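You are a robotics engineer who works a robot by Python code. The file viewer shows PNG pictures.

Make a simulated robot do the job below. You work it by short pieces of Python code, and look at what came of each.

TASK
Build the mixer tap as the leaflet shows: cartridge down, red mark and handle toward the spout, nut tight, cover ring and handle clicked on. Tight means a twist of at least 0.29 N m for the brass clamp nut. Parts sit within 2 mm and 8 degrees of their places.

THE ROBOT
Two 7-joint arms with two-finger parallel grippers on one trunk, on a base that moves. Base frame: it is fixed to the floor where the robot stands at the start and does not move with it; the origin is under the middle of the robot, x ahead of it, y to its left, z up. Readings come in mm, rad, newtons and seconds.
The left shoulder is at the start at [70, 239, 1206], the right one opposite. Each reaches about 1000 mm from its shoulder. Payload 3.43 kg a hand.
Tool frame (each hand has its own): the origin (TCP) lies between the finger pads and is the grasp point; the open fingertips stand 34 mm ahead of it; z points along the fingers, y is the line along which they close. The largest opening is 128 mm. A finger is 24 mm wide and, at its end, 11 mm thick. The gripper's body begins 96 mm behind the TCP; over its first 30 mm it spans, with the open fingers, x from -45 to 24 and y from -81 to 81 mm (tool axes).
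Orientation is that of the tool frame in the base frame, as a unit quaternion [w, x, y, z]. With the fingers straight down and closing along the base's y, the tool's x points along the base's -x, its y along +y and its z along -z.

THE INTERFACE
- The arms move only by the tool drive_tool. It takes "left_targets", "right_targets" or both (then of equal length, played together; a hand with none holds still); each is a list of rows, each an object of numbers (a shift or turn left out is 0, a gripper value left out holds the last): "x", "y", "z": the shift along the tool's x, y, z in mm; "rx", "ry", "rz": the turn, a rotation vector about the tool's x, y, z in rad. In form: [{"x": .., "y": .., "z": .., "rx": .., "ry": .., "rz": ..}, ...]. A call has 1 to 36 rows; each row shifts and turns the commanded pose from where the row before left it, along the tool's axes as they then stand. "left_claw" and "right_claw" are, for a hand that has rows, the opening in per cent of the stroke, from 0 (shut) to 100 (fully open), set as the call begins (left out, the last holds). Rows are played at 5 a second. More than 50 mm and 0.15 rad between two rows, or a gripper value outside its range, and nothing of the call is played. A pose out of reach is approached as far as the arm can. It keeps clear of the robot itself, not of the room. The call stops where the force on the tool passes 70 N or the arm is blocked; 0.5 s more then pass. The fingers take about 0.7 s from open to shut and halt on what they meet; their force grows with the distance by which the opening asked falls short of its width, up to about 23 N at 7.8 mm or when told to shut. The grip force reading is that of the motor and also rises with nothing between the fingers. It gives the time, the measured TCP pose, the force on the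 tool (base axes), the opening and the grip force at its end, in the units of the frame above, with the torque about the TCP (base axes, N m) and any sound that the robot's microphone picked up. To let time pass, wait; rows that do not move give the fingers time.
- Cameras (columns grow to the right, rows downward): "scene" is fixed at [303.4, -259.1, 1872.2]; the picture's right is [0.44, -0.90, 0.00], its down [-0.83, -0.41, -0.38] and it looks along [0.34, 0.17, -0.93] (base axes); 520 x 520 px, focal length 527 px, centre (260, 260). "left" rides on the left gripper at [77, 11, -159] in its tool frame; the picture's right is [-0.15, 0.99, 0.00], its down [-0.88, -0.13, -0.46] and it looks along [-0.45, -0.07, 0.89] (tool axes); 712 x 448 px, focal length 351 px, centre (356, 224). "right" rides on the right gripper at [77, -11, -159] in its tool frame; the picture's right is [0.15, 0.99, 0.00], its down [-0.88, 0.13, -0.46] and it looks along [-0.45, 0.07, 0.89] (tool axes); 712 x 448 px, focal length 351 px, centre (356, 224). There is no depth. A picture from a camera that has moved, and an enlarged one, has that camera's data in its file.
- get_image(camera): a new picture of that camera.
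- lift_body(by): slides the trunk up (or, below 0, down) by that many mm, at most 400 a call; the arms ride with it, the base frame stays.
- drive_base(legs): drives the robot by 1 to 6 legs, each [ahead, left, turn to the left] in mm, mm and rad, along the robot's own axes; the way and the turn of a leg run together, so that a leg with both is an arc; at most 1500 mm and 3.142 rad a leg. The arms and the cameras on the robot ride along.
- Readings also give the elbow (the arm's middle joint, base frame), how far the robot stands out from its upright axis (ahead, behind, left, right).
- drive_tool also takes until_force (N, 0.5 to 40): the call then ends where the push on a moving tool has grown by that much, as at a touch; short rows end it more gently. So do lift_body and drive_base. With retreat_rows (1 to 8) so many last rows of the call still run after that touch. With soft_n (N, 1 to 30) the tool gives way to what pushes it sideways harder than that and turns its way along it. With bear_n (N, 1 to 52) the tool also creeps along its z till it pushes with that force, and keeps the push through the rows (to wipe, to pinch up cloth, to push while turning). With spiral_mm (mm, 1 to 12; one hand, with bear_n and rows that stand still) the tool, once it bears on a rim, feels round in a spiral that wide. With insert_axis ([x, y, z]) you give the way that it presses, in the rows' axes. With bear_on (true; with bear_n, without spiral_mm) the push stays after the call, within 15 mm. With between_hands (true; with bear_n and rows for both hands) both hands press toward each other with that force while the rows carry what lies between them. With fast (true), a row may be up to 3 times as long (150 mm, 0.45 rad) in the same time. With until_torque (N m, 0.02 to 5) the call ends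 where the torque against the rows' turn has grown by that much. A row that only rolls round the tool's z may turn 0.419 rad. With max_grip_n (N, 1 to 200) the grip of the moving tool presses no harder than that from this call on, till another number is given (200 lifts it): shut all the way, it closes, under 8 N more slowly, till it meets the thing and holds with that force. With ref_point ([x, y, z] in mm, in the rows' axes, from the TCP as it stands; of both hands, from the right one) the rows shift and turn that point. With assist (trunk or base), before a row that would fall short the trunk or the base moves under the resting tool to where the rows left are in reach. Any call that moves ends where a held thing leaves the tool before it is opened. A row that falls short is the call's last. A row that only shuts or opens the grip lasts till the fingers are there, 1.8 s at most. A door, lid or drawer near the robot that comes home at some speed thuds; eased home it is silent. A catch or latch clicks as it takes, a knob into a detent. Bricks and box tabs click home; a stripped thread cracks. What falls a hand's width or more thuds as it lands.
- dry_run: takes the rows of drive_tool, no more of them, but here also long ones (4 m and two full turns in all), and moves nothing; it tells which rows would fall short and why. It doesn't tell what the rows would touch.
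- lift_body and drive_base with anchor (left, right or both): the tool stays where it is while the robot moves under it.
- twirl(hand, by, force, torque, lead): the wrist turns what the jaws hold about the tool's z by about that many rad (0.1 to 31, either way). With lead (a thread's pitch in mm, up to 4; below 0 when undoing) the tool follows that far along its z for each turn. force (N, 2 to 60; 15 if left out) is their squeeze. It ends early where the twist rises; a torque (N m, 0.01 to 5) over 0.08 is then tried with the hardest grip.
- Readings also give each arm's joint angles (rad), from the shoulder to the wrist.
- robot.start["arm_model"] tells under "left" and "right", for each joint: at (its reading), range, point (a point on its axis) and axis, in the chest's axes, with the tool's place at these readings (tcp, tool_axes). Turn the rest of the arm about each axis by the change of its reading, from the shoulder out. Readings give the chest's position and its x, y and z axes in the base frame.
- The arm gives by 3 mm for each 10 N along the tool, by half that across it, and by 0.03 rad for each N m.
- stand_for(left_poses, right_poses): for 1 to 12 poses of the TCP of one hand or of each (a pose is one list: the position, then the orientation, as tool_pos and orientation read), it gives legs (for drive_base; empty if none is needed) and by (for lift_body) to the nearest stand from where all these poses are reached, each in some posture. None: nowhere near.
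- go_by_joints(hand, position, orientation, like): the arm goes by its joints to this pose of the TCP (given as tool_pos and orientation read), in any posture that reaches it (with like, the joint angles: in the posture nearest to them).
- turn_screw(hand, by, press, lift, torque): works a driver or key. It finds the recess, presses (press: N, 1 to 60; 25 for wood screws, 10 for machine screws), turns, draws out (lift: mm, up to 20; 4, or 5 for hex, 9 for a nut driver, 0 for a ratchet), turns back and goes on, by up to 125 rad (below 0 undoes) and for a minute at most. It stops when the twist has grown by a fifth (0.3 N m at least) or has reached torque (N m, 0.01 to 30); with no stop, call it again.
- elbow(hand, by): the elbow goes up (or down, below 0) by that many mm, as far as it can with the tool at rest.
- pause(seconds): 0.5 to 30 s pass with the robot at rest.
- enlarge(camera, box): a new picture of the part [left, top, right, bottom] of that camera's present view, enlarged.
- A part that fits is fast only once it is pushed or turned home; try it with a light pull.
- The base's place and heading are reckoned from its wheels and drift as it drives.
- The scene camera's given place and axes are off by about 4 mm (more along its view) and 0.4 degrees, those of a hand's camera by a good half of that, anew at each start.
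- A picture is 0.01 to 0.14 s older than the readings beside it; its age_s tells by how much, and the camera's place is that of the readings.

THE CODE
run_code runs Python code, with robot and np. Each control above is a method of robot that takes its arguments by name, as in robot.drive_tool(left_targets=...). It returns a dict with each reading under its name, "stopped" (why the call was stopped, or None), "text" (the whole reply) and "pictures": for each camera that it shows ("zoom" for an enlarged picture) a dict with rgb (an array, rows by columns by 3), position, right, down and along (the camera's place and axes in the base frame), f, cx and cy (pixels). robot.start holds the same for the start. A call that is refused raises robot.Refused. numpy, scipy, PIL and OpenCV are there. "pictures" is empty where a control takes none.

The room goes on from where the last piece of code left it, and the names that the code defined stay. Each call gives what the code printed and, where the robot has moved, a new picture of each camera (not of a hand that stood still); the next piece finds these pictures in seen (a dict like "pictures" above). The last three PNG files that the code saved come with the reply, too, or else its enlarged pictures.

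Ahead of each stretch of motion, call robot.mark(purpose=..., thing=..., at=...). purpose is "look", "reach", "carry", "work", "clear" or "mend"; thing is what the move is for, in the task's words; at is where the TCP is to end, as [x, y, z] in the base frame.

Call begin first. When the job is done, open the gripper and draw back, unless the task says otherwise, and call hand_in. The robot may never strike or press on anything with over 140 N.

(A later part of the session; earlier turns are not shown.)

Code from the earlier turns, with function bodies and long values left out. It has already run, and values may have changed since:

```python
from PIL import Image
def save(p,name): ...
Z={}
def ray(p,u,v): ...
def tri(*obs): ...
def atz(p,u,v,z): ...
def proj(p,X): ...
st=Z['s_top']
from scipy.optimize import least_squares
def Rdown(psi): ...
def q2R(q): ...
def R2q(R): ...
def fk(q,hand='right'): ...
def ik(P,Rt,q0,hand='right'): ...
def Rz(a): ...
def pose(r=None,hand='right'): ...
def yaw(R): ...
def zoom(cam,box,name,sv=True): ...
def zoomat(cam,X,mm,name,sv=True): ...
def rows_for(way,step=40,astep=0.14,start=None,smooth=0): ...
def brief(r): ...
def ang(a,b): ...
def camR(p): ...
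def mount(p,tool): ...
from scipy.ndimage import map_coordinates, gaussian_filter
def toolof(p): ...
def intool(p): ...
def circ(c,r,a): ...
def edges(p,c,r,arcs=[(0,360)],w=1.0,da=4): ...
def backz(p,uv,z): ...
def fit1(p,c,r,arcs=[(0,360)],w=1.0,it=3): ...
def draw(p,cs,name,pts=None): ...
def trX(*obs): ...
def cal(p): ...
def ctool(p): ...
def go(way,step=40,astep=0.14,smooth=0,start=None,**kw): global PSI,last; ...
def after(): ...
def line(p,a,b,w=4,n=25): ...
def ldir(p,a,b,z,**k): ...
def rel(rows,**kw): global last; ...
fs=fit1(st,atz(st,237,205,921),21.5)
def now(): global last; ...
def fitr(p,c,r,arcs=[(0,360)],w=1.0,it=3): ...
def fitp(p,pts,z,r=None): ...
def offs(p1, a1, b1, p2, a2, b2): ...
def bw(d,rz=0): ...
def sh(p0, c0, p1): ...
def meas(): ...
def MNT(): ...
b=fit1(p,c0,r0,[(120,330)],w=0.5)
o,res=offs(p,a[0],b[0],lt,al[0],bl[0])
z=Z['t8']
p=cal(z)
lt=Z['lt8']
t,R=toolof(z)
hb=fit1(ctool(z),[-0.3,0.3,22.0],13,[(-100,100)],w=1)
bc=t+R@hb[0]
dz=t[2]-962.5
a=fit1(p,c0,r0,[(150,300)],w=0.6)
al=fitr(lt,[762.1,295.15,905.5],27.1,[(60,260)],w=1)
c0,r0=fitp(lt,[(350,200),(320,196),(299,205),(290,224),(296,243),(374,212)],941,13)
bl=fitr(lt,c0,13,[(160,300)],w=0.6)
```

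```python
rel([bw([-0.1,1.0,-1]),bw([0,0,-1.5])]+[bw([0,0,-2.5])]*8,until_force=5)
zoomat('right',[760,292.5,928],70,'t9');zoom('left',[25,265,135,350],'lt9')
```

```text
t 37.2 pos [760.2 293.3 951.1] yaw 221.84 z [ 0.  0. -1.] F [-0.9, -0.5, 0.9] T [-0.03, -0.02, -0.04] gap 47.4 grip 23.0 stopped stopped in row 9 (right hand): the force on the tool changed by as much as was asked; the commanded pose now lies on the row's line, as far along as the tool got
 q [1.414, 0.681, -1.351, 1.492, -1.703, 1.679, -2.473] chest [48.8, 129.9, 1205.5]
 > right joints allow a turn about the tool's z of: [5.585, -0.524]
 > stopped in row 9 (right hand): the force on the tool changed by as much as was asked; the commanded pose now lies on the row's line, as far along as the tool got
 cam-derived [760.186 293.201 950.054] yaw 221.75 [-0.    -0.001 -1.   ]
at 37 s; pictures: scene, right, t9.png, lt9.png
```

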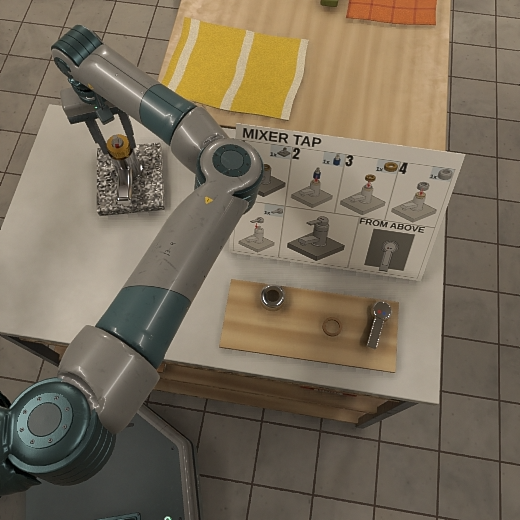

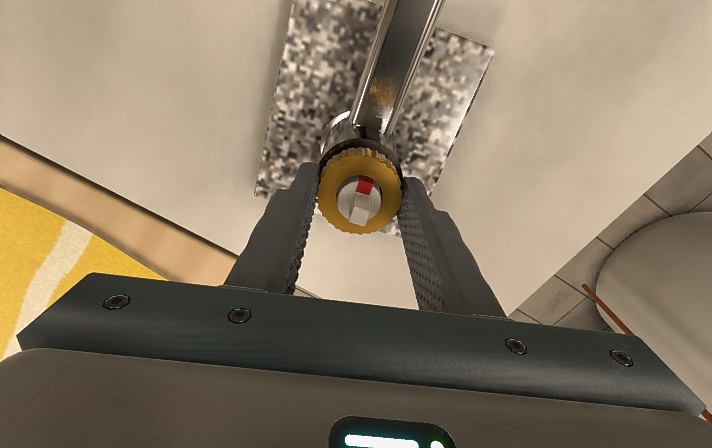

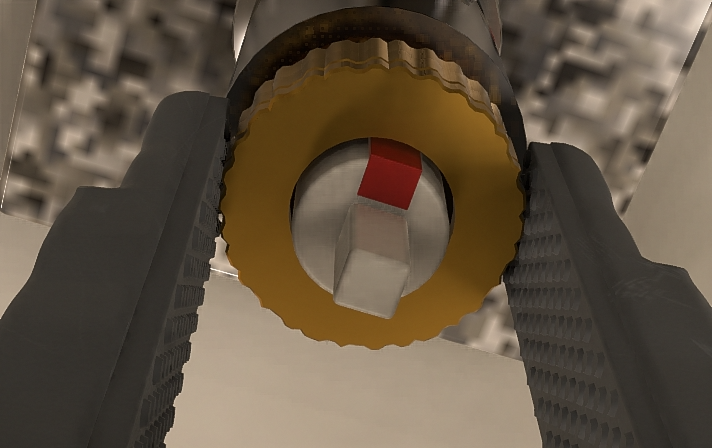

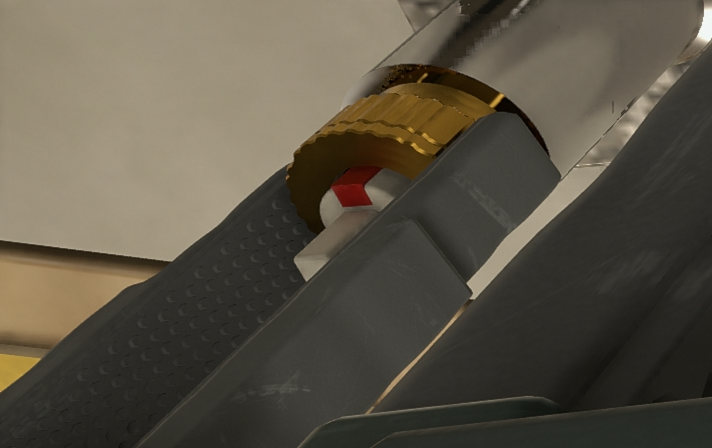

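```python
z=Z['t9'];p=cal(z);lt=Z['lt9'];t,R=toolof(z);print(t)
hb=fit1(ctool(z),[-0.3,0.3,22.0],13,[(-100,100)],w=1);print(hb[:2]);bc=t+R@hb[0];print('nut',bc)
a=fitr(p,[760.2,293,905.5],27,[(150,300)],w=1.0);print('shoulder',a)
al=fitr(lt,[762.1,295.5,905.5],27.1,[(90,260)],w=1);print(al)
c0,r0=fitp(lt,[(400,177),(375,167),(350,167),(330,180),(320,203),(322,224)],930,13);print(c0)
c1,r1=fitp(lt,[(287,178),(305,146),(350,132),(400,142),(430,162),(298,215)],930,24);print(c1)
print(offs(p,a[0],bc,lt,al[0],c1))
draw(p,[(a[0],27),(bc,13),(bc-[0,0,15],24),(bc,24)],'o2');draw(lt,[(al[0],27.1),(al[0]+[0,0,24],24),(al[0]+[0,0,9],24)],'o1')
zoom('scene',[100,126,142,168],'s9')
```

```text
[760.172 293.102 949.008]
(array([-0.131,  0.22 , 22.   ]), np.float64(12.942090797070454))
nut [760.107 293.311 927.008]
shoulder (array([759.644, 292.797, 905.5  ]), 0.043)
(array([761.948, 295.782, 905.5  ]), 0.072)
[763.292 293.167 930.   ]
[762.401 296.374 930.   ]
(array([ 0.156,  0.103, 24.2  ]), [0.6, 0.6])
at 37 s; pictures: o2.png, o1.png, s9.png
```

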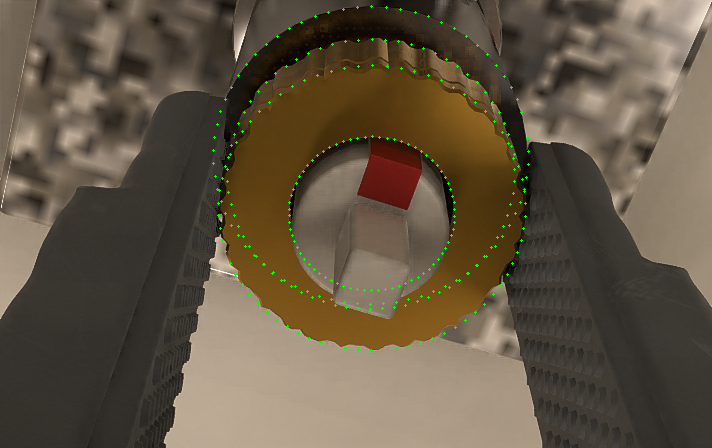

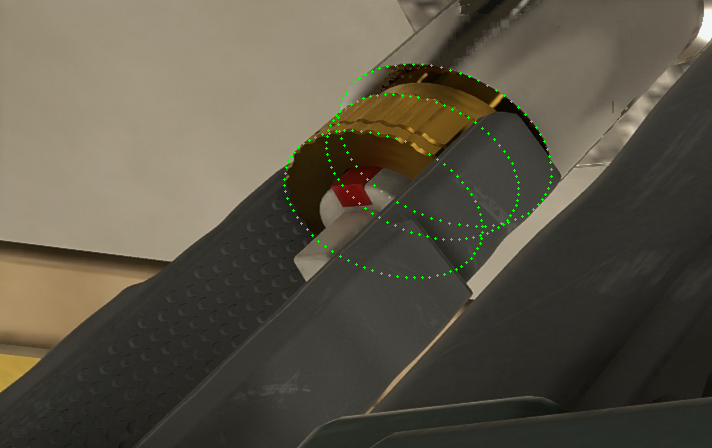

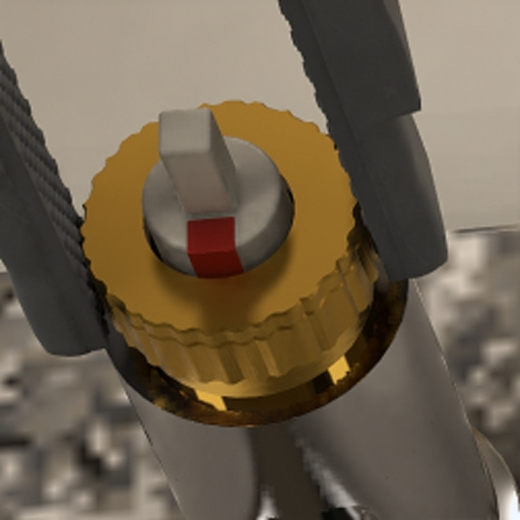

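```python
robot.mark(purpose='work',thing='brass clamp nut',at=[760,293,942])
rel([{'rz':0.2}]+[{'rz':0.38}]*13,bear_n=5,until_torque=0.2)
zoomat('right',[760,292.5,928],70,'t10');zoom('left',[25,265,135,350],'lt10');zoom('scene',[100,126,142,168],'s10')
```

```text
t 41.3 pos [757.5 294.9 948.4] yaw 287.66 z [ 0. -0. -1.] F [-0.3, 0.2, 2.5] T [-0.02, -0.02, 0.05] gap 47.4 grip 23.1 stopped None
 q [1.223, 0.621, -1.023, 1.496, -1.894, 1.871, 2.616] chest [48.6, 129.9, 1205.6]
 > right joints allow a turn about the tool's z of: [0.349, -5.585]
 cam-derived [758.118 295.118 947.921] yaw 287.62 [-0.     0.001 -1.   ]
at 41 s; pictures: scene, right, t10.png, lt10.png, s10.png
```

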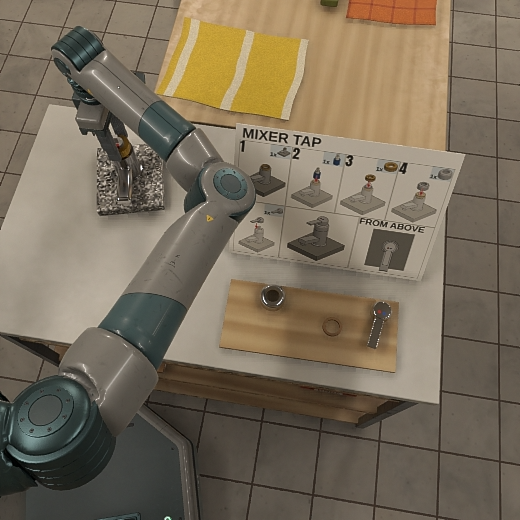

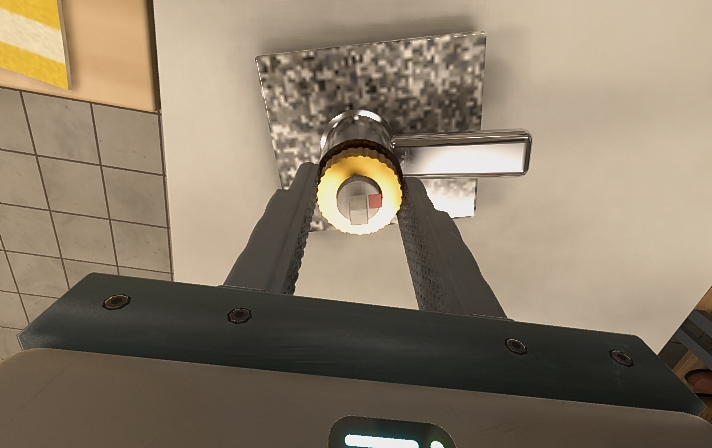

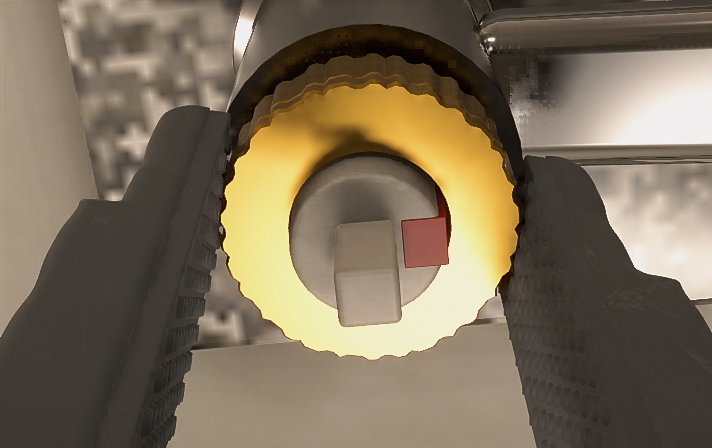

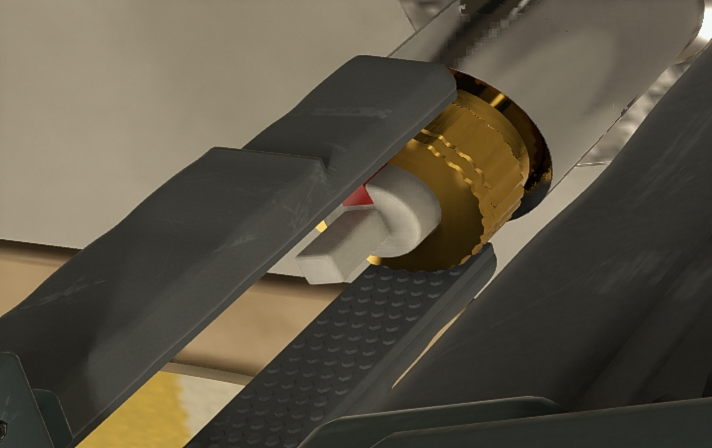

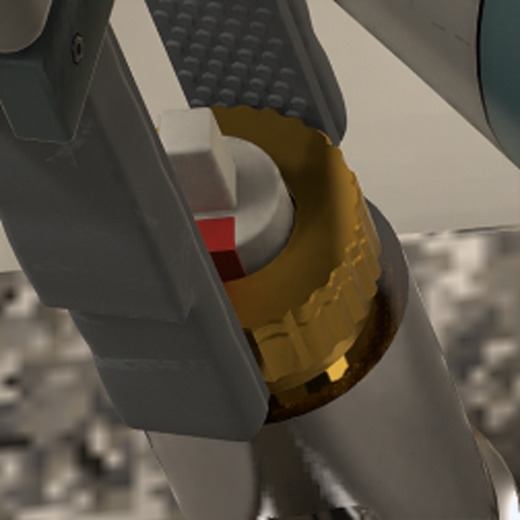

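```python
AX=atz(st,*proj(st,fs[0]),917.5)   # tap axis as the scene camera sees it
def height(p,r,z0,arcs,w=0.7):
    c=np.r_[AX[:2],z0]
    for _ in range(3):
        E=edges(p,c,r,arcs,w,da=3)
        s=least_squares(lambda t:np.linalg.norm(backz(p,E,t[0])[:,:2]-AX[:2],axis=1)-r,[c[2]],loss='cauchy',f_scale=0.15);c[2]=s.x[0]
    return round(c[2],2),round(float(np.median(abs(s.fun))),2)
for k,z0 in (('s9',929.5),('s10',928)):
    print(k,height(Z[k],13,z0,[(215,290)]),height(Z[k],23.7,z0,[(0,45)]))
draw(Z['s10'],[(np.r_[AX[:2],928],13),(np.r_[AX[:2],928],24),(np.r_[AX[:2],905.5],27)],'o1');draw(Z['s9'],[(np.r_[AX[:2],929.5],13),(np.r_[AX[:2],929.5],24),(np.r_[AX[:2],905.5],27)],'o2')
```

```text
s9 (np.float64(929.66), 0.02) (np.float64(929.01), 0.21)
s10 (np.float64(928.5), 0.04) (np.float64(927.84), 0.17)
at 41 s; pictures: o1.png, o2.png
```

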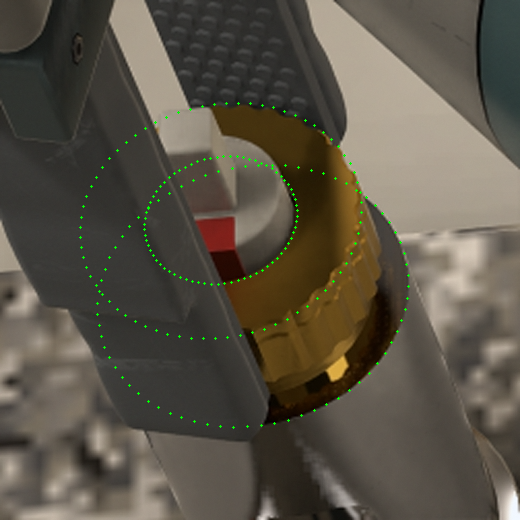

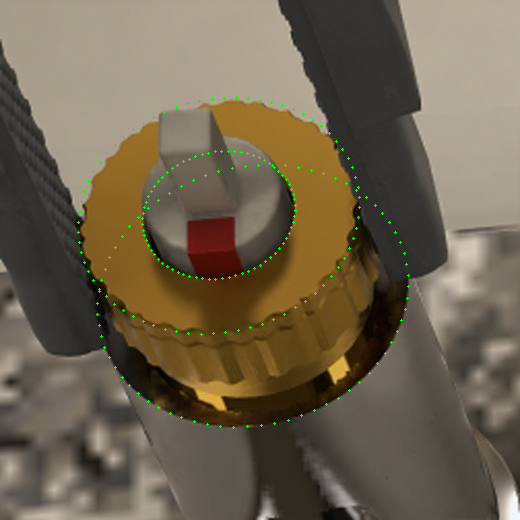

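```python
last=robot.twirl(hand='right',by=20,force=15,lead=1.5);after()
zoomat('right',[760,292.5,925],70,'t11');zoom('left',[25,265,135,350],'lt11');zoom('scene',[100,126,142,168],'s11')
```

```text
t 92.7 pos [758.6 292.9 943.1] yaw 41.47 z [-0.008 -0.007 -1.   ] F [0.5, 0.5, 0.5] T [-0.01, 0.04, 0.0] gap 71.7 grip 0.1 stopped None
 q [1.328, 0.663, -1.225, 1.491, -1.775, 1.751, 0.658] chest [48.8, 129.8, 1205.6]
 > fingers rolled: 20.001
 > strokes: 8
 cam-derived [758.787 293.511 943.447] yaw 41.43 [-0.008 -0.006 -1.   ]
at 93 s; pictures: scene, right, t11.png, lt11.png, s11.png
```

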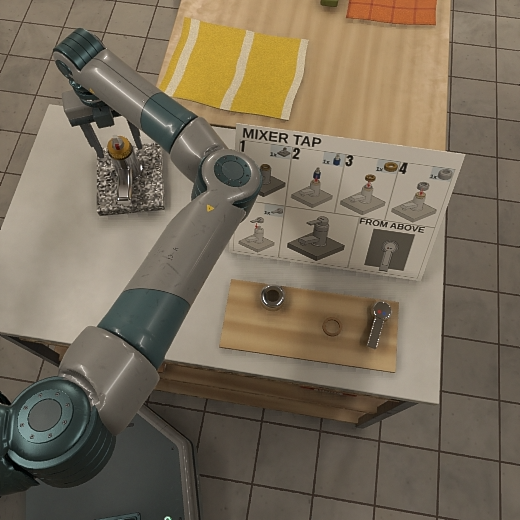

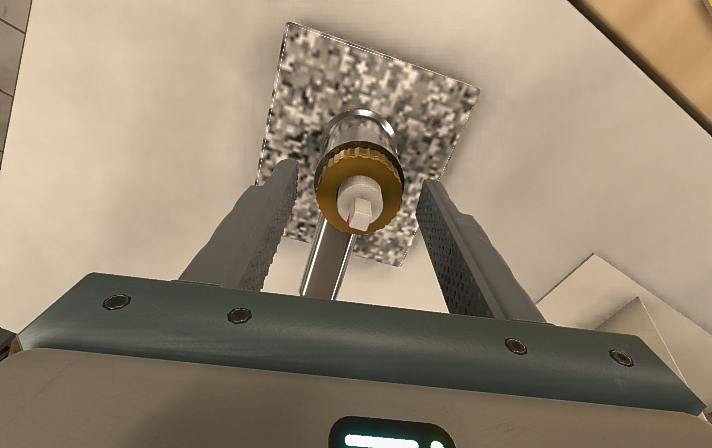

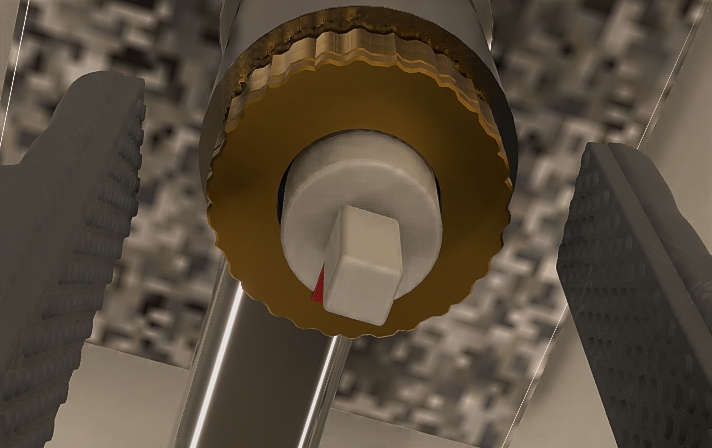

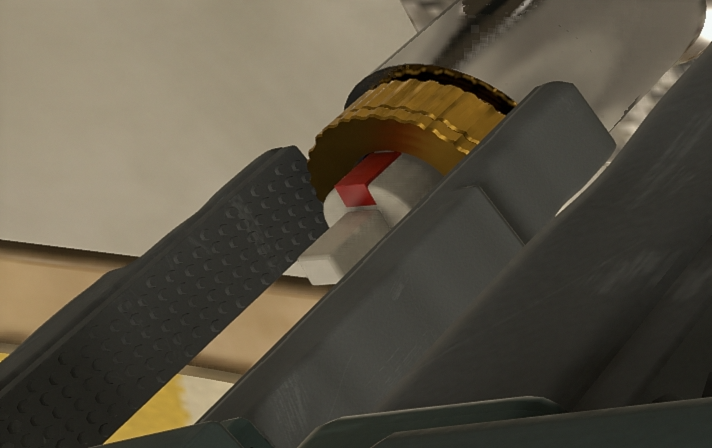

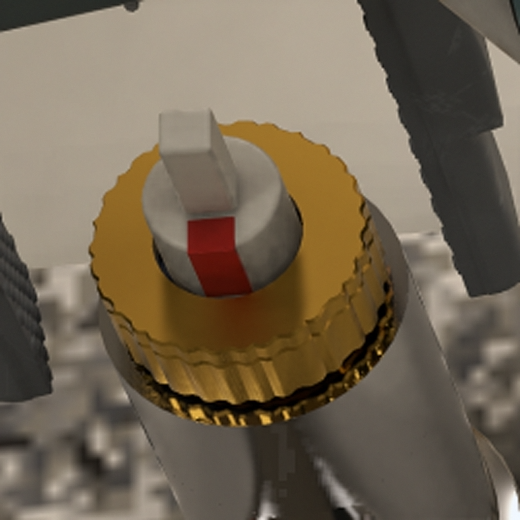

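```python
k='s11';print(height(Z[k],13,924,[(215,290)]),height(Z[k],23.7,923.3,[(0,45)]))
print('blue top',offs(cal(Z['t6']),*(lambda p:(fit1(p,atz(p,367,193,917.5),21,w=0.7)[0],fit1(p,atz(p,370,196,918.5),17.4,[(-30,170)],w=0.35)[0]))(cal(Z['t6'])),Z['lt6'],fitr(Z['lt6'],atz(Z['lt6'],432,155,917.5),21.05,[(60,260)])[0],fitp(Z['lt6'],[(366,150),(380,122),(415,113),(455,128),(485,160),(490,190),(470,207)],918.5,17.5)[0]))
z=Z['t11'];p=ctool(z);hb=fit1(p,[0,0,21.5],13,[(-100,100)],w=1);print(hb[:2],hb[3]);print(now())
```

```text
(np.float64(923.74), 0.03) (np.float64(922.8), 0.17)
blue top (array([0.511, 0.238, 1.9  ]), [0.1, 0.1])
(array([-0.444,  0.043, 21.5  ]), np.float64(12.822764478225826)) 0.67
(array([758.787, 293.511, 943.447]), array([[ 0.75 ,  0.662, -0.008],
       [ 0.662, -0.75 , -0.006],
       [-0.01 , -0.001, -1.   ]]))
at 93 s; pictures: none, as the robot has not moved
```

```python
def back(a,claw=46):
    t,R=now();w=R.T@np.cross(R[:,2],[0,0,-1.])
    k=int(np.ceil(a/0.41))
    rows=[{'rx':float(w[0]),'ry':float(w[1]),'rz':-0.13}]+[{'rz':-(a-0.13)/k}]*k
    return rel(rows,right_claw=claw,ref_point=[0,0,27])
back(3.25)
z=zoomat('right',[760,292.5,925],70,'t12',False);hb=fitr(ctool(z),[0,0,22],13,[(-60,60)],w=1);print(hb)
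rel([{}],right_claw=0,max_grip_n=200)
rel([{'rz':0.25,'z':0.06}]*21,until_torque=0.15)
zoomat('right',[760,292.5,925],70,'t12');zoom('scene',[100,126,142,168],'s12')
k='s12';print(height(Z[k],13,922.6,[(215,290)]))
```

```text
t 95.0 pos [757.9 293.7 945.2] yaw 228.05 z [ 0.002  0.001 -1.   ] F [-0.1, -0.6, -0.8] T [0.0, 0.02, -0.02] gap 58.5 grip 0.0 stopped None
 q [1.421, 0.686, -1.382, 1.499, -1.698, 1.649, -2.578] chest [48.9, 130.1, 1205.6]
 > right joints allow a turn about the tool's z of: [5.585, -0.349]
 cam-derived [758.755 293.736 943.755] yaw 228.11 [ 0.001  0.001 -1.   ]
(array([-0.396,  0.558, 22.   ]), 0.205)
t 95.9 pos [759.1 292.7 944.3] yaw 227.90 z [-0.003  0.001 -1.   ] F [1.4, -1.5, 1.1] T [0.16, 0.07, 0.03] gap 46.4 grip 23.1 stopped None
 q [1.419, 0.686, -1.382, 1.499, -1.698, 1.651, -2.576] chest [49.0, 129.6, 1205.6]
 > right joints allow a turn about the tool's z of: [5.585, -0.349]
 cam-derived [759.429 292.884 943.234] yaw 227.93 [-0.002  0.001 -1.   ]
t 96.7 pos [759.1 292.8 944.2] yaw 222.92 z [-0.002 -0.001 -1.   ] F [-1.0, 0.0, 0.0] T [0.11, 0.13, -0.33] gap 45.9 grip 22.1 stopped stopped in row 2 (right hand): the torque grew by the amount asked; the commanded pose is now the measured one
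 q [1.417, 0.686, -1.377, 1.497, -1.698, 1.655, -2.491] chest [48.7, 130.0, 1205.6]
 > right joints allow a turn about the tool's z of: [5.585, -0.349]
 > stopped in row 2 (right hand): the torque grew by the amount asked; the commanded pose is now the measured one
 cam-derived [759.367 293.14  944.337] yaw 222.91 [-0.001 -0.001 -1.   ]
(np.float64(923.78), 0.05)
at 97 s; pictures: scene, right, t12.png, s12.png
```

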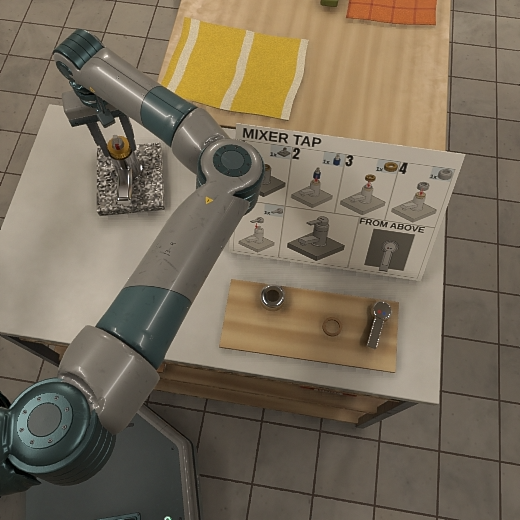

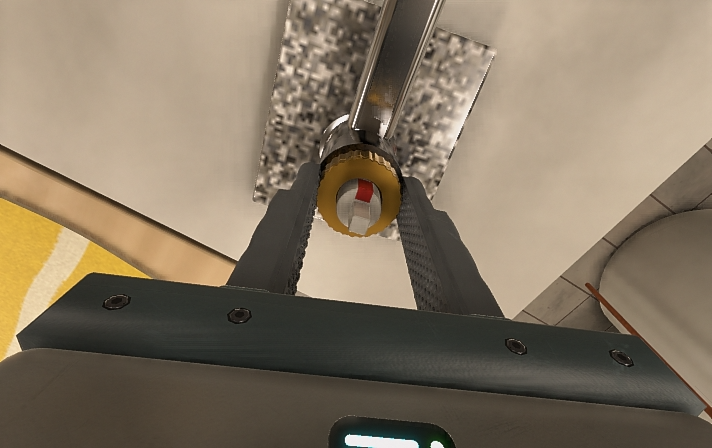

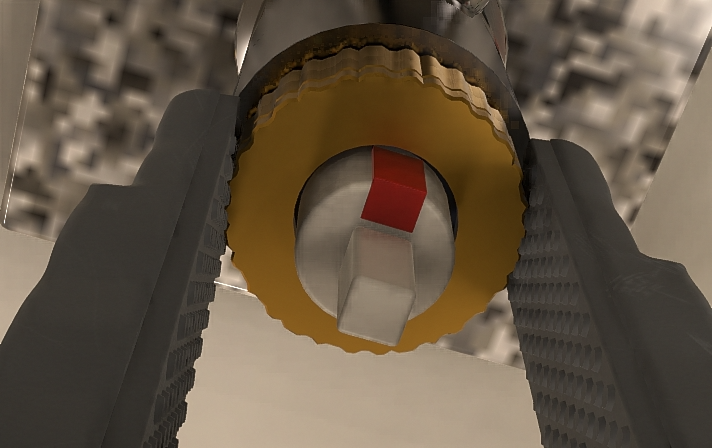

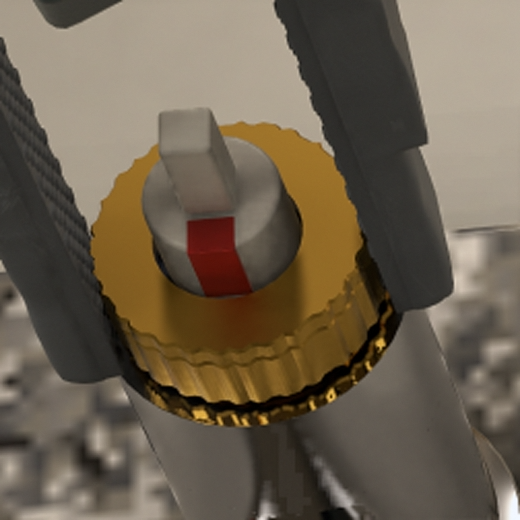

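```python
def profile(p,z,c=None):
    c=AX if c is None else c
    im=p['rgb'].astype(float);A=np.radians(np.arange(0,360,0.25));rr=np.linspace(21,26,80)
    X=np.stack([c[0]+rr[:,None]*np.cos(A),c[1]+rr[:,None]*np.sin(A),z+0*rr[:,None]*A],-1);uv=proj(p,X.reshape(-1,3))
    return np.stack([map_coordinates(im[...,k],[uv[:,1]-.5,uv[:,0]-.5],order=1) for k in range(3)],1).reshape(80,-1,3)
Image.fromarray(np.vstack([profile(Z['s11'],923.4),profile(Z['s12'],923.4)]).astype(np.uint8)).save('prof.png')
p=cal(Z['n6']);c=fit1(p,atz(p,357,230,818.8),13,[(110,300)],w=0.6)[0]
draw(p,[(c,13),(c-[0,0,3],13),(c-[0,0,4],13)],'o1')
for d in (2.5,3,3.5,4): print(d,proj(p,c+13*np.array([np.cos(.5),np.sin(.5),0])-[0,0,d]))
zoom('left',[45,270,115,330],'lt12')
print(last['text'])
```

```text
2.5 [352.81  301.306]
3 [352.807 299.984]
3.5 [352.804 298.668]
4 [352.8   297.357]
clock: 96.7
left_tool_pos: [387.7, 521.0, 1144.1]
left_orientation: [0.0, -0.298, 0.954, 0.0]
left_ft_force: [-0.5, 0.0, 0.4]
left_wrist_torque: [-0.02, -0.02, -0.02]
left_finger_gap: 127.9
left_grasp_force: 0.0
left_joint angles: [1.78, 0.581, -1.333, 1.988, -1.262, 1.815, -1.676]
left_elbow: [149.7, 743.5, 1290.7]
right_tool_pos: [759.1, 292.8, 944.2]
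right_orientation: [-0.001, -0.366, 0.931, 0.0]
right_ft_force: [-1.0, 0.0, 0.0]
right_wrist_torque: [0.11, 0.13, -0.33]
right_finger_gap: 45.9
right_grasp_force: 22.1
right_joint angles: [1.417, 0.686, -1.377, 1.497, -1.698, 1.655, -2.491]
right_elbow: [661.6, -34.1, 1158.4]
right joints allow a turn about the tool's z of: [5.585, -0.349]
trunk travel left (down, up): [-685.0, 255.0]
robot x, y, heading: [47.2, 123.7, 0.604]
stands out: [737.0, 299.0, 522.0, 567.0]
chest position: [48.7, 130.0, 1205.6]
chest axes: [[0.8224, 0.5689, -0.0043], [-0.5689, 0.8224, 0.0003], [0.0037, 0.0022, 1.0]]
stopped in row 2 (right hand): the torque grew by the amount asked; the commanded pose is now the measured one
at 97 s; pictures: prof.png, o1.png, lt12.png
```

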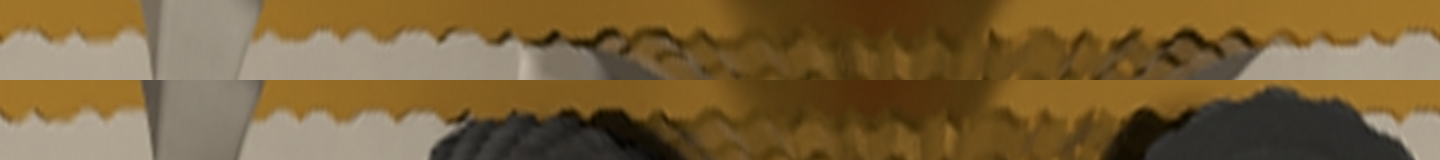

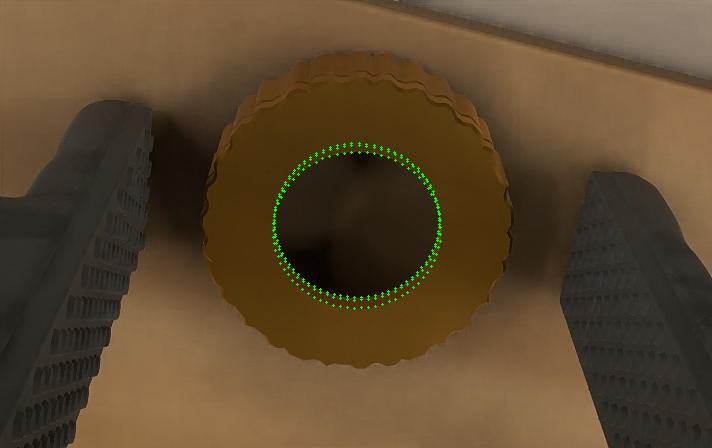

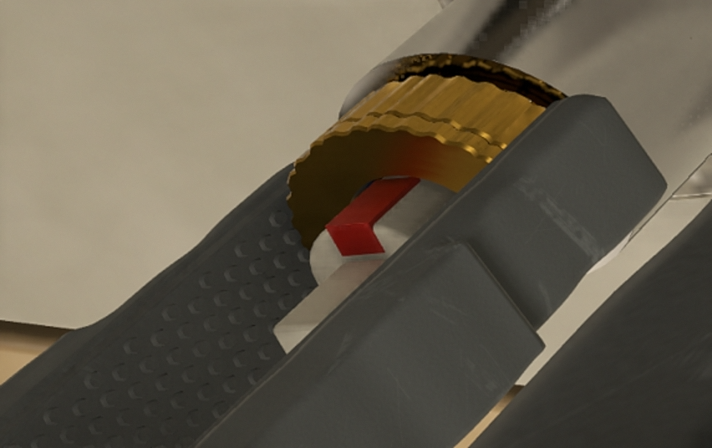

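```python
rel([{'rz':0.012}]*4+[{},{},{}],until_torque=0.72)
zoom('scene',[100,126,142,168],'s13')
Image.fromarray(np.vstack([profile(Z[k],923.4) for k in ('s11','s12','s13')]).astype(np.uint8)).save('prof.png')
```

```text
t 98.6 pos [759.1 292.8 944.2] yaw 221.58 z [-0.003  0.001 -1.   ] F [-0.8, -0.4, 1.3] T [0.03, 0.09, 0.4] gap 45.9 grip 22.3 stopped None
 q [1.415, 0.686, -1.375, 1.496, -1.698, 1.655, -2.468] chest [48.8, 130.0, 1205.6]
 > right joints allow a turn about the tool's z of: [5.585, -0.524]
 cam-derived [758.886 292.677 943.467] yaw 221.57 [-0.002  0.    -1.   ]
at 99 s; pictures: scene, s13.png, prof.png
```

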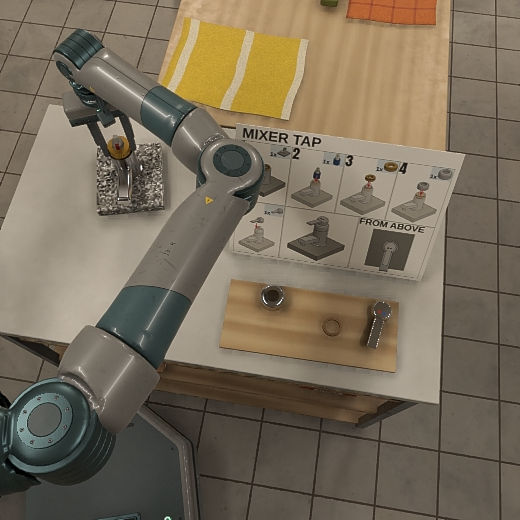

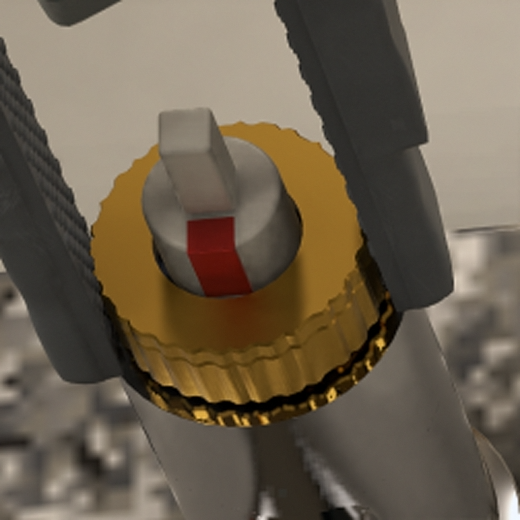

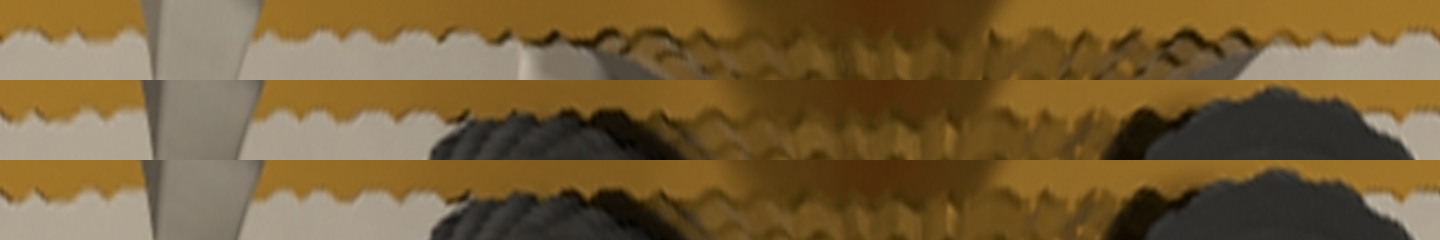

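```python
robot.mark(purpose='clear',thing='brass clamp nut',at=[759,293,1005])
rel([{'rz':-0.015},{'z':-3},{'z':-22},{'z':-36}],right_claw=58)
PSI=222
zoom('scene',[85,125,175,215],'s_tap4');zoomat('right',[760,292.5,925],80,'t14')
robot.mark(purpose='reach',thing='cover ring',at=[628,-134.6,842])
go([([738,235,1012],219),([670,50,990],210),([630,-115,925],203),([628,-134.6,890],202,25)],smooth=2)
zoomat('right',[628,-134.6,825],80,'g5')
```

```text
t 100.0 pos [ 757.5  294.2 1002.6] yaw 221.58 z [-0.004 -0.001 -1.   ] F [0.0, -0.7, 1.2] T [0.0, 0.0, 0.0] gap 74.0 grip 0.0 stopped None
 q [1.497, 0.681, -1.346, 1.496, -1.642, 1.742, -2.461] chest [48.9, 130.1, 1205.6]
 > right joints allow a turn about the tool's z of: [5.411, -0.524]
 cam-derived [ 758.139  293.643 1002.821] yaw 221.61 [-0.003 -0.002 -1.   ]
t 104.0 pos [ 630.  -134.3  890.3] yaw 202.37 z [ 0.001  0.006 -1.   ] F [0.5, 0.7, -0.8] T [0.0, 0.0, 0.0] gap 74.0 grip 0.1 stopped None
 q [1.194, 1.754, -1.494, 2.21, -1.695, 1.288, -2.45] chest [49.4, 126.9, 1204.0]
 > right joints allow a turn about the tool's z of: [5.411, -0.524]
 cam-derived [ 630.791 -134.489  890.377] yaw 202.28 [ 0.     0.006 -1.   ]
at 104 s; pictures: scene, right, s_tap4.png, t14.png, g5.png
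```

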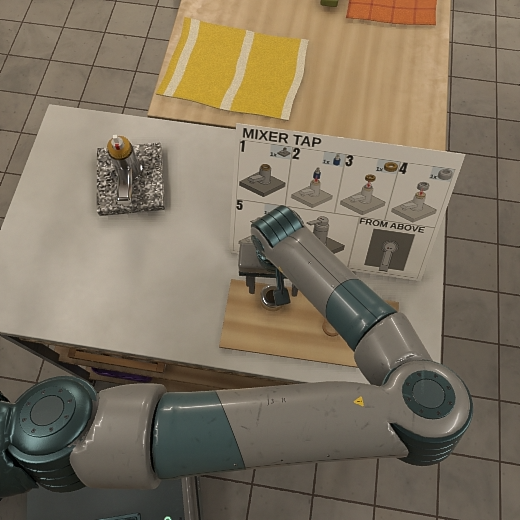

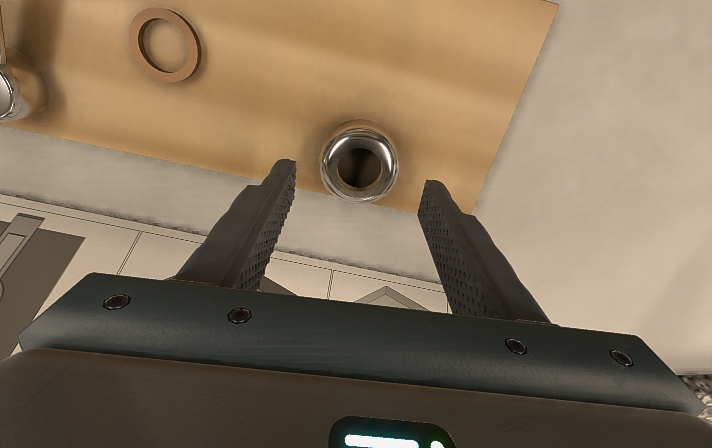

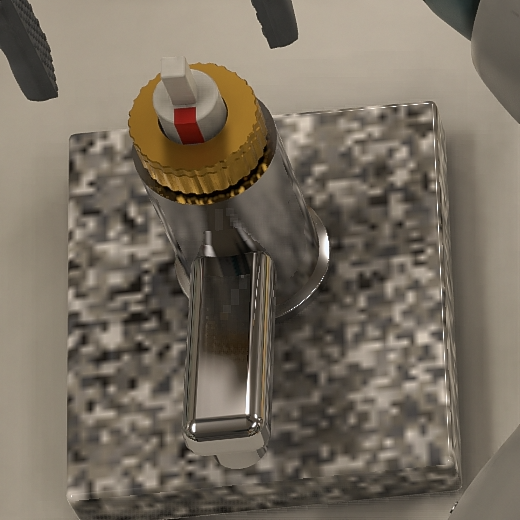

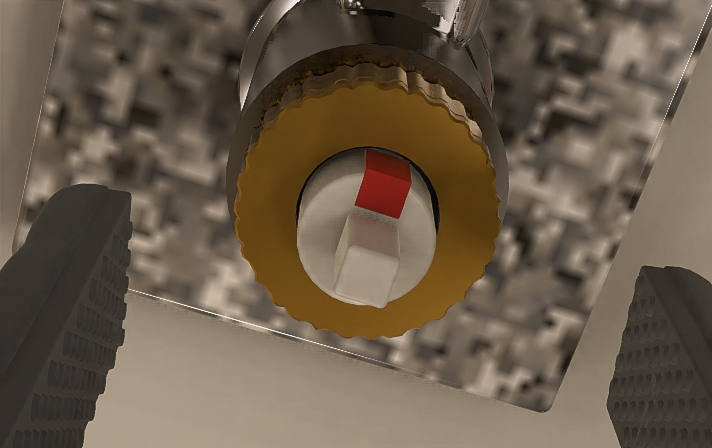

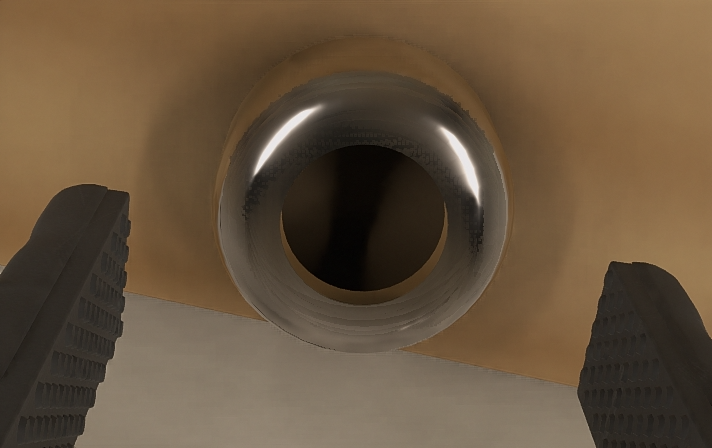

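```python
z=Z['g5'];p=cal(z);t,R=toolof(z)
c0,r0=fitp(p,[(279,225),(364,145),(448,225),(364,305),(305,168),(423,168)],830);f_=fit1(p,c0,r0,w=0.5);print(f_[0],f_[1],f_[3],t)
draw(p,[f_[:2],(f_[0]-[0,0,26.2],27)],'o1')
d=f_[0]+[0,0,12]-t;print(d)
t2,R2=now()
go([(t2+[d[0],d[1],d[2]*0.6],202.3),(t2+d,202.3,12)])
z=zoomat('right',[628,-134.6,822],75,'g6');p=ctool(z)
f_=fit1(p,[0,0,12],14.6,[(-100,100)],w=1.5);print(f_[0],f_[1],f_[3]);draw(p,[f_[:2],([0,0,38],27)],'o2')
```

```text
[ 628.955 -135.113  830.   ] 14.737113309006228 0.95 [ 631.582 -134.677  890.454]
[ -2.627  -0.436 -48.454]
t 104.9 pos [ 625.5 -135.7  841.1] yaw 202.37 z [ 0.    -0.002 -1.   ] F [0.1, -0.6, 0.9] T [0.06, 0.05, 0.05] gap 74.0 grip 0.1 stopped None
 q [1.119, 1.714, -1.569, 2.189, -1.794, 1.173, -2.407] chest [49.4, 126.9, 1204.0]
 > right joints allow a turn about the tool's z of: [5.411, -0.524]
 cam-derived [ 626.222 -135.316  841.64 ] yaw 202.37 [ 0.001 -0.004 -1.   ]
[-3.049 -0.402 12.   ] 16.696166927740407 0.62
at 105 s; pictures: scene, right, o1.png, g6.png, o2.png
```

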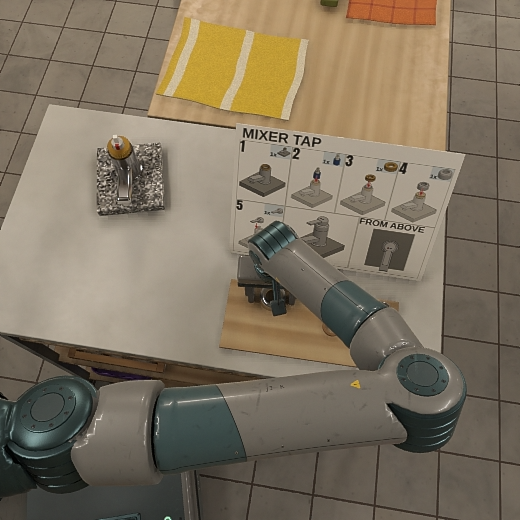

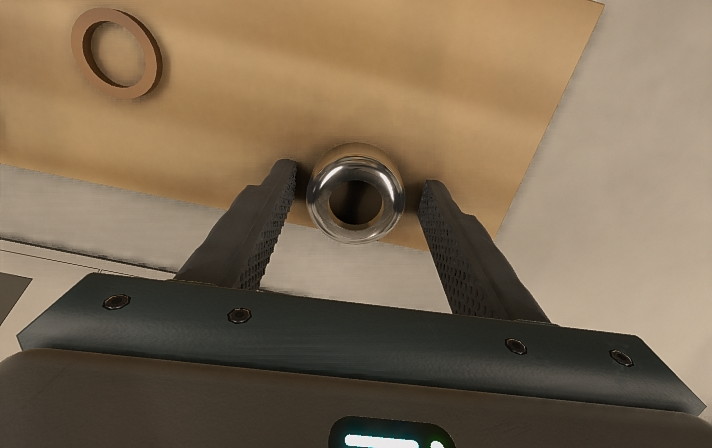

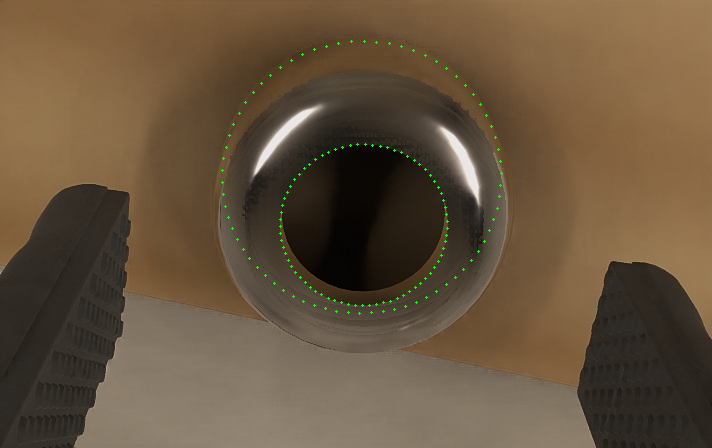

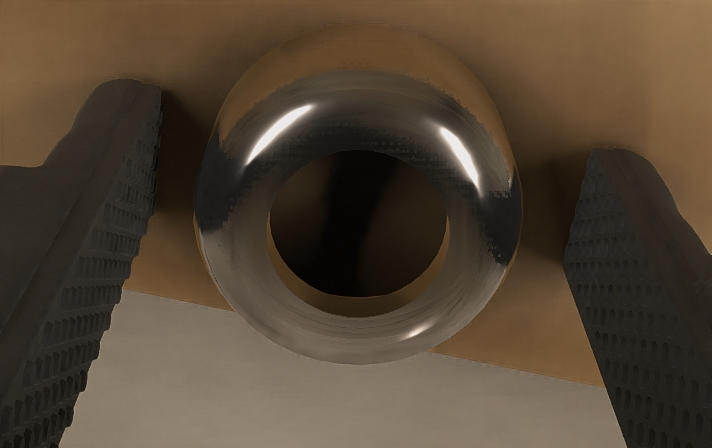

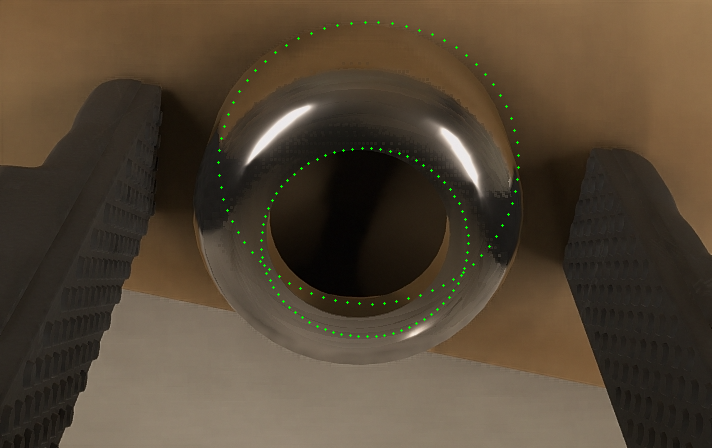

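```python
c0,r0=fitp(p,[(267,235),(359,150),(450,237),(359,318),(295,174),(424,174)],11.5);f_=fit1(p,c0,r0,w=0.5);print(f_[0],f_[1],f_[3])
c=f_[0];assert np.linalg.norm(c[:2])<4
rel([{'x':float(c[0]),'y':float(c[1]),'z':-0.5},{}],right_claw=0)
assert 50<last['right_finger_gap']<60
z=zoomat('right',now()[0]-[0,0,20],75,'g7');p=ctool(z);f_=fit1(p,[0,0,12],14.7,w=1.0);print(f_[0],f_[1],f_[3])
robot.mark(purpose='carry',thing='cover ring',at=[759,293,944])
t,_=now()
go([(t+[0,0,45],202.3,20),([632,-80,965],204),([695,150,1015],210),([751,280,1014],213),([759,293,1002],213)],smooth=2)
zoomat('right',[759,293,965],90,'t15');zoom('left',[5,265,135,365],'lt15')
```

```text
[-1.293 -1.802 11.5  ] 14.678324055485186 0.97
t 106.6 pos [ 628.2 -135.   842.9] yaw 202.01 z [-0.001 -0.006 -1.   ] F [-0.8, 0.1, 2.9] T [0.05, 0.07, 0.05] gap 53.0 grip 23.0 stopped None
 q [1.117, 1.712, -1.566, 2.18, -1.791, 1.176, -2.407] chest [49.2, 127.0, 1204.0]
 > right joints allow a turn about the tool's z of: [5.411, -0.524]
 cam-derived [ 628.615 -135.227  842.783] yaw 202.08 [-0.001 -0.007 -1.   ]
[-0.275  0.259 12.   ] 13.833825182079039 0.5
t 110.8 pos [ 759.   289.9 1001.1] yaw 212.88 z [ 0.008  0.002 -1.   ] F [-0.5, -0.2, 0.5] T [0.01, 0.0, -0.02] gap 53.0 grip 22.8 stopped None
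 q [1.487, 0.691, -1.332, 1.513, -1.66, 1.744, -2.306] chest [48.6, 128.7, 1204.5]
 > right joints allow a turn about the tool's z of: [5.236, -0.698]
 cam-derived [ 759.319  289.494 1001.57 ] yaw 212.90 [ 0.009  0.002 -1.   ]
at 111 s; pictures: scene, right, g7.png, t15.png, lt15.png
```

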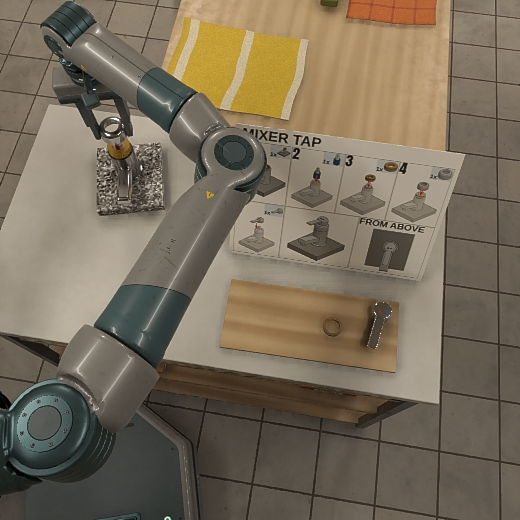

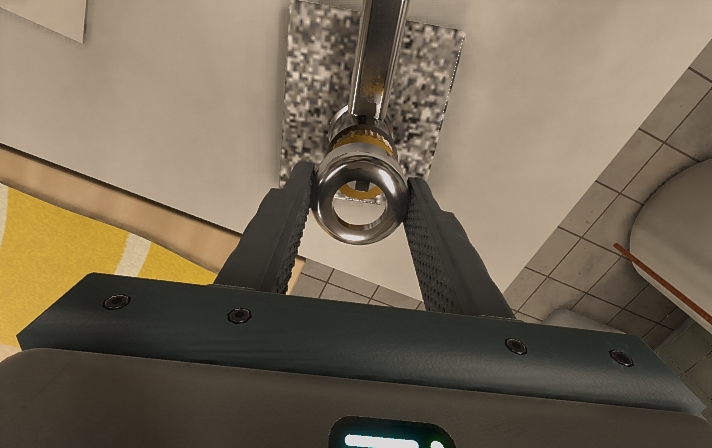

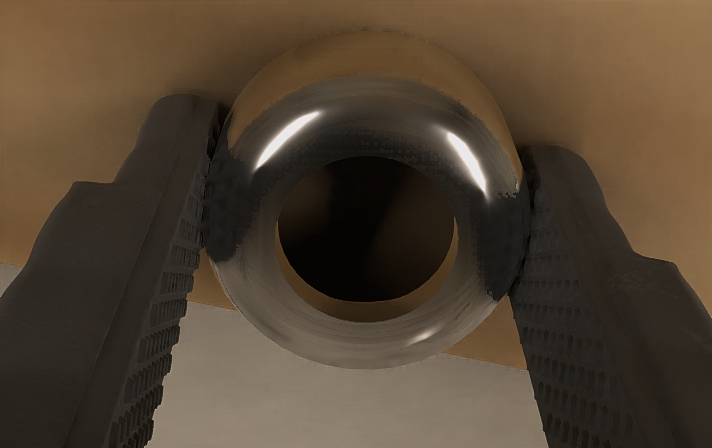

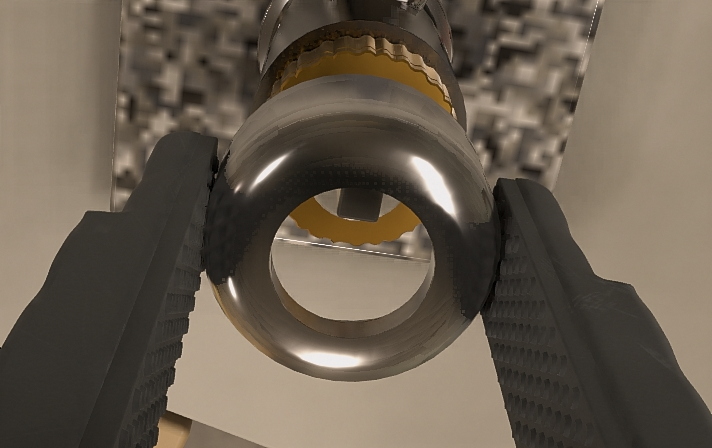

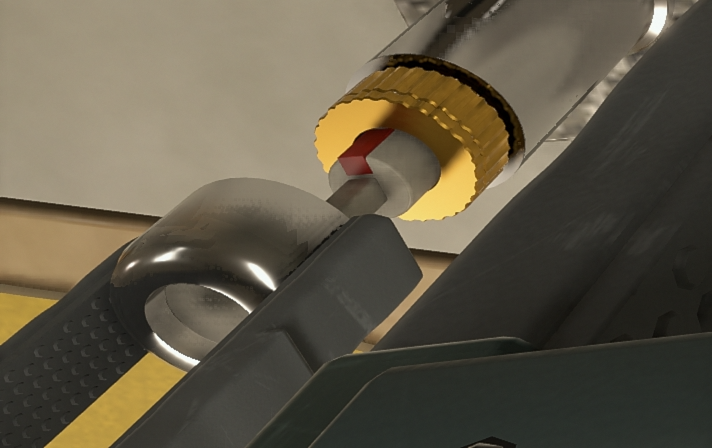

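```python
z=Z['t15'];p=cal(z);lt=Z['lt15'];t,R=toolof(z);print(t);pt=ctool(z)
c0,r0=fitp(pt,[(270,262),(353,187),(436,264),(353,337),(295,208),(412,208)],12.7);hb=fit1(pt,c0,r0,[(-80,80)],w=0.4);print(c0,r0,hb[:2])
c1,r1=fitp(pt,[(247,120),(290,88),(360,74),(420,88),(462,128)],39);print('bottom',c1,r1)
a=fitp(p,[(258,88),(278,52),(310,31),(360,20),(420,36),(458,80)],905.5,27);a=fitr(p,a[0],27,[(140,290)],w=0.5);print('shoulder',a,'stem',atz(p,359,200,953.3))
al=fitr(lt,[762.1,295.5,905.5],27.1,[(90,240)],w=1.5);print(al)
bl=fitp(lt,[(250,312),(215,289),(180,283),(153,291),(145,312),(156,338),(185,359)],989);print(bl)
bb=fitp(lt,[(200,188),(240,178),(280,181),(320,198),(346,217)],962.5,28);print(bb)
o=offs(p,a[0],t+R@c0,lt,al[0],bl[0]);ob=offs(p,a[0],t+R@fitp(pt,[(247,120),(290,88),(360,74),(420,88),(462,128)],39,28)[0],lt,al[0],bb[0]);print(o,ob,t+R@c0-a[0])
draw(p,[(a[0],27),(t+R@c0,r0)],'o2');draw(lt,[(al[0],27.1),bl,bb],'o1')
```

```text
[ 759.638  289.088 1002.04 ]
[-1.28   0.616 12.7  ] 14.799362121581709 (array([-1.644,  0.48 , 12.7  ]), np.float64(14.857942629483405))
bottom [-0.296  0.494 39.   ] 26.912505107112057
shoulder (array([760.31 , 292.709, 905.5  ]), 0.062) stem [760.766 292.523 953.3  ]
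(array([761.108, 295.005, 905.5  ]), 0.287)
(array([764.069, 290.441, 989.   ]), np.float64(15.368622755067552))
(array([763.126, 290.809, 962.5  ]), 28)
(array([-0.51 , -3.009, 86.   ]), [0.0, 0.0]) (array([-0.01 , -2.909, 58.9  ]), [0.4, 0.4]) [ 0.19  -2.381 83.85 ]
at 111 s; pictures: o2.png, o1.png
```

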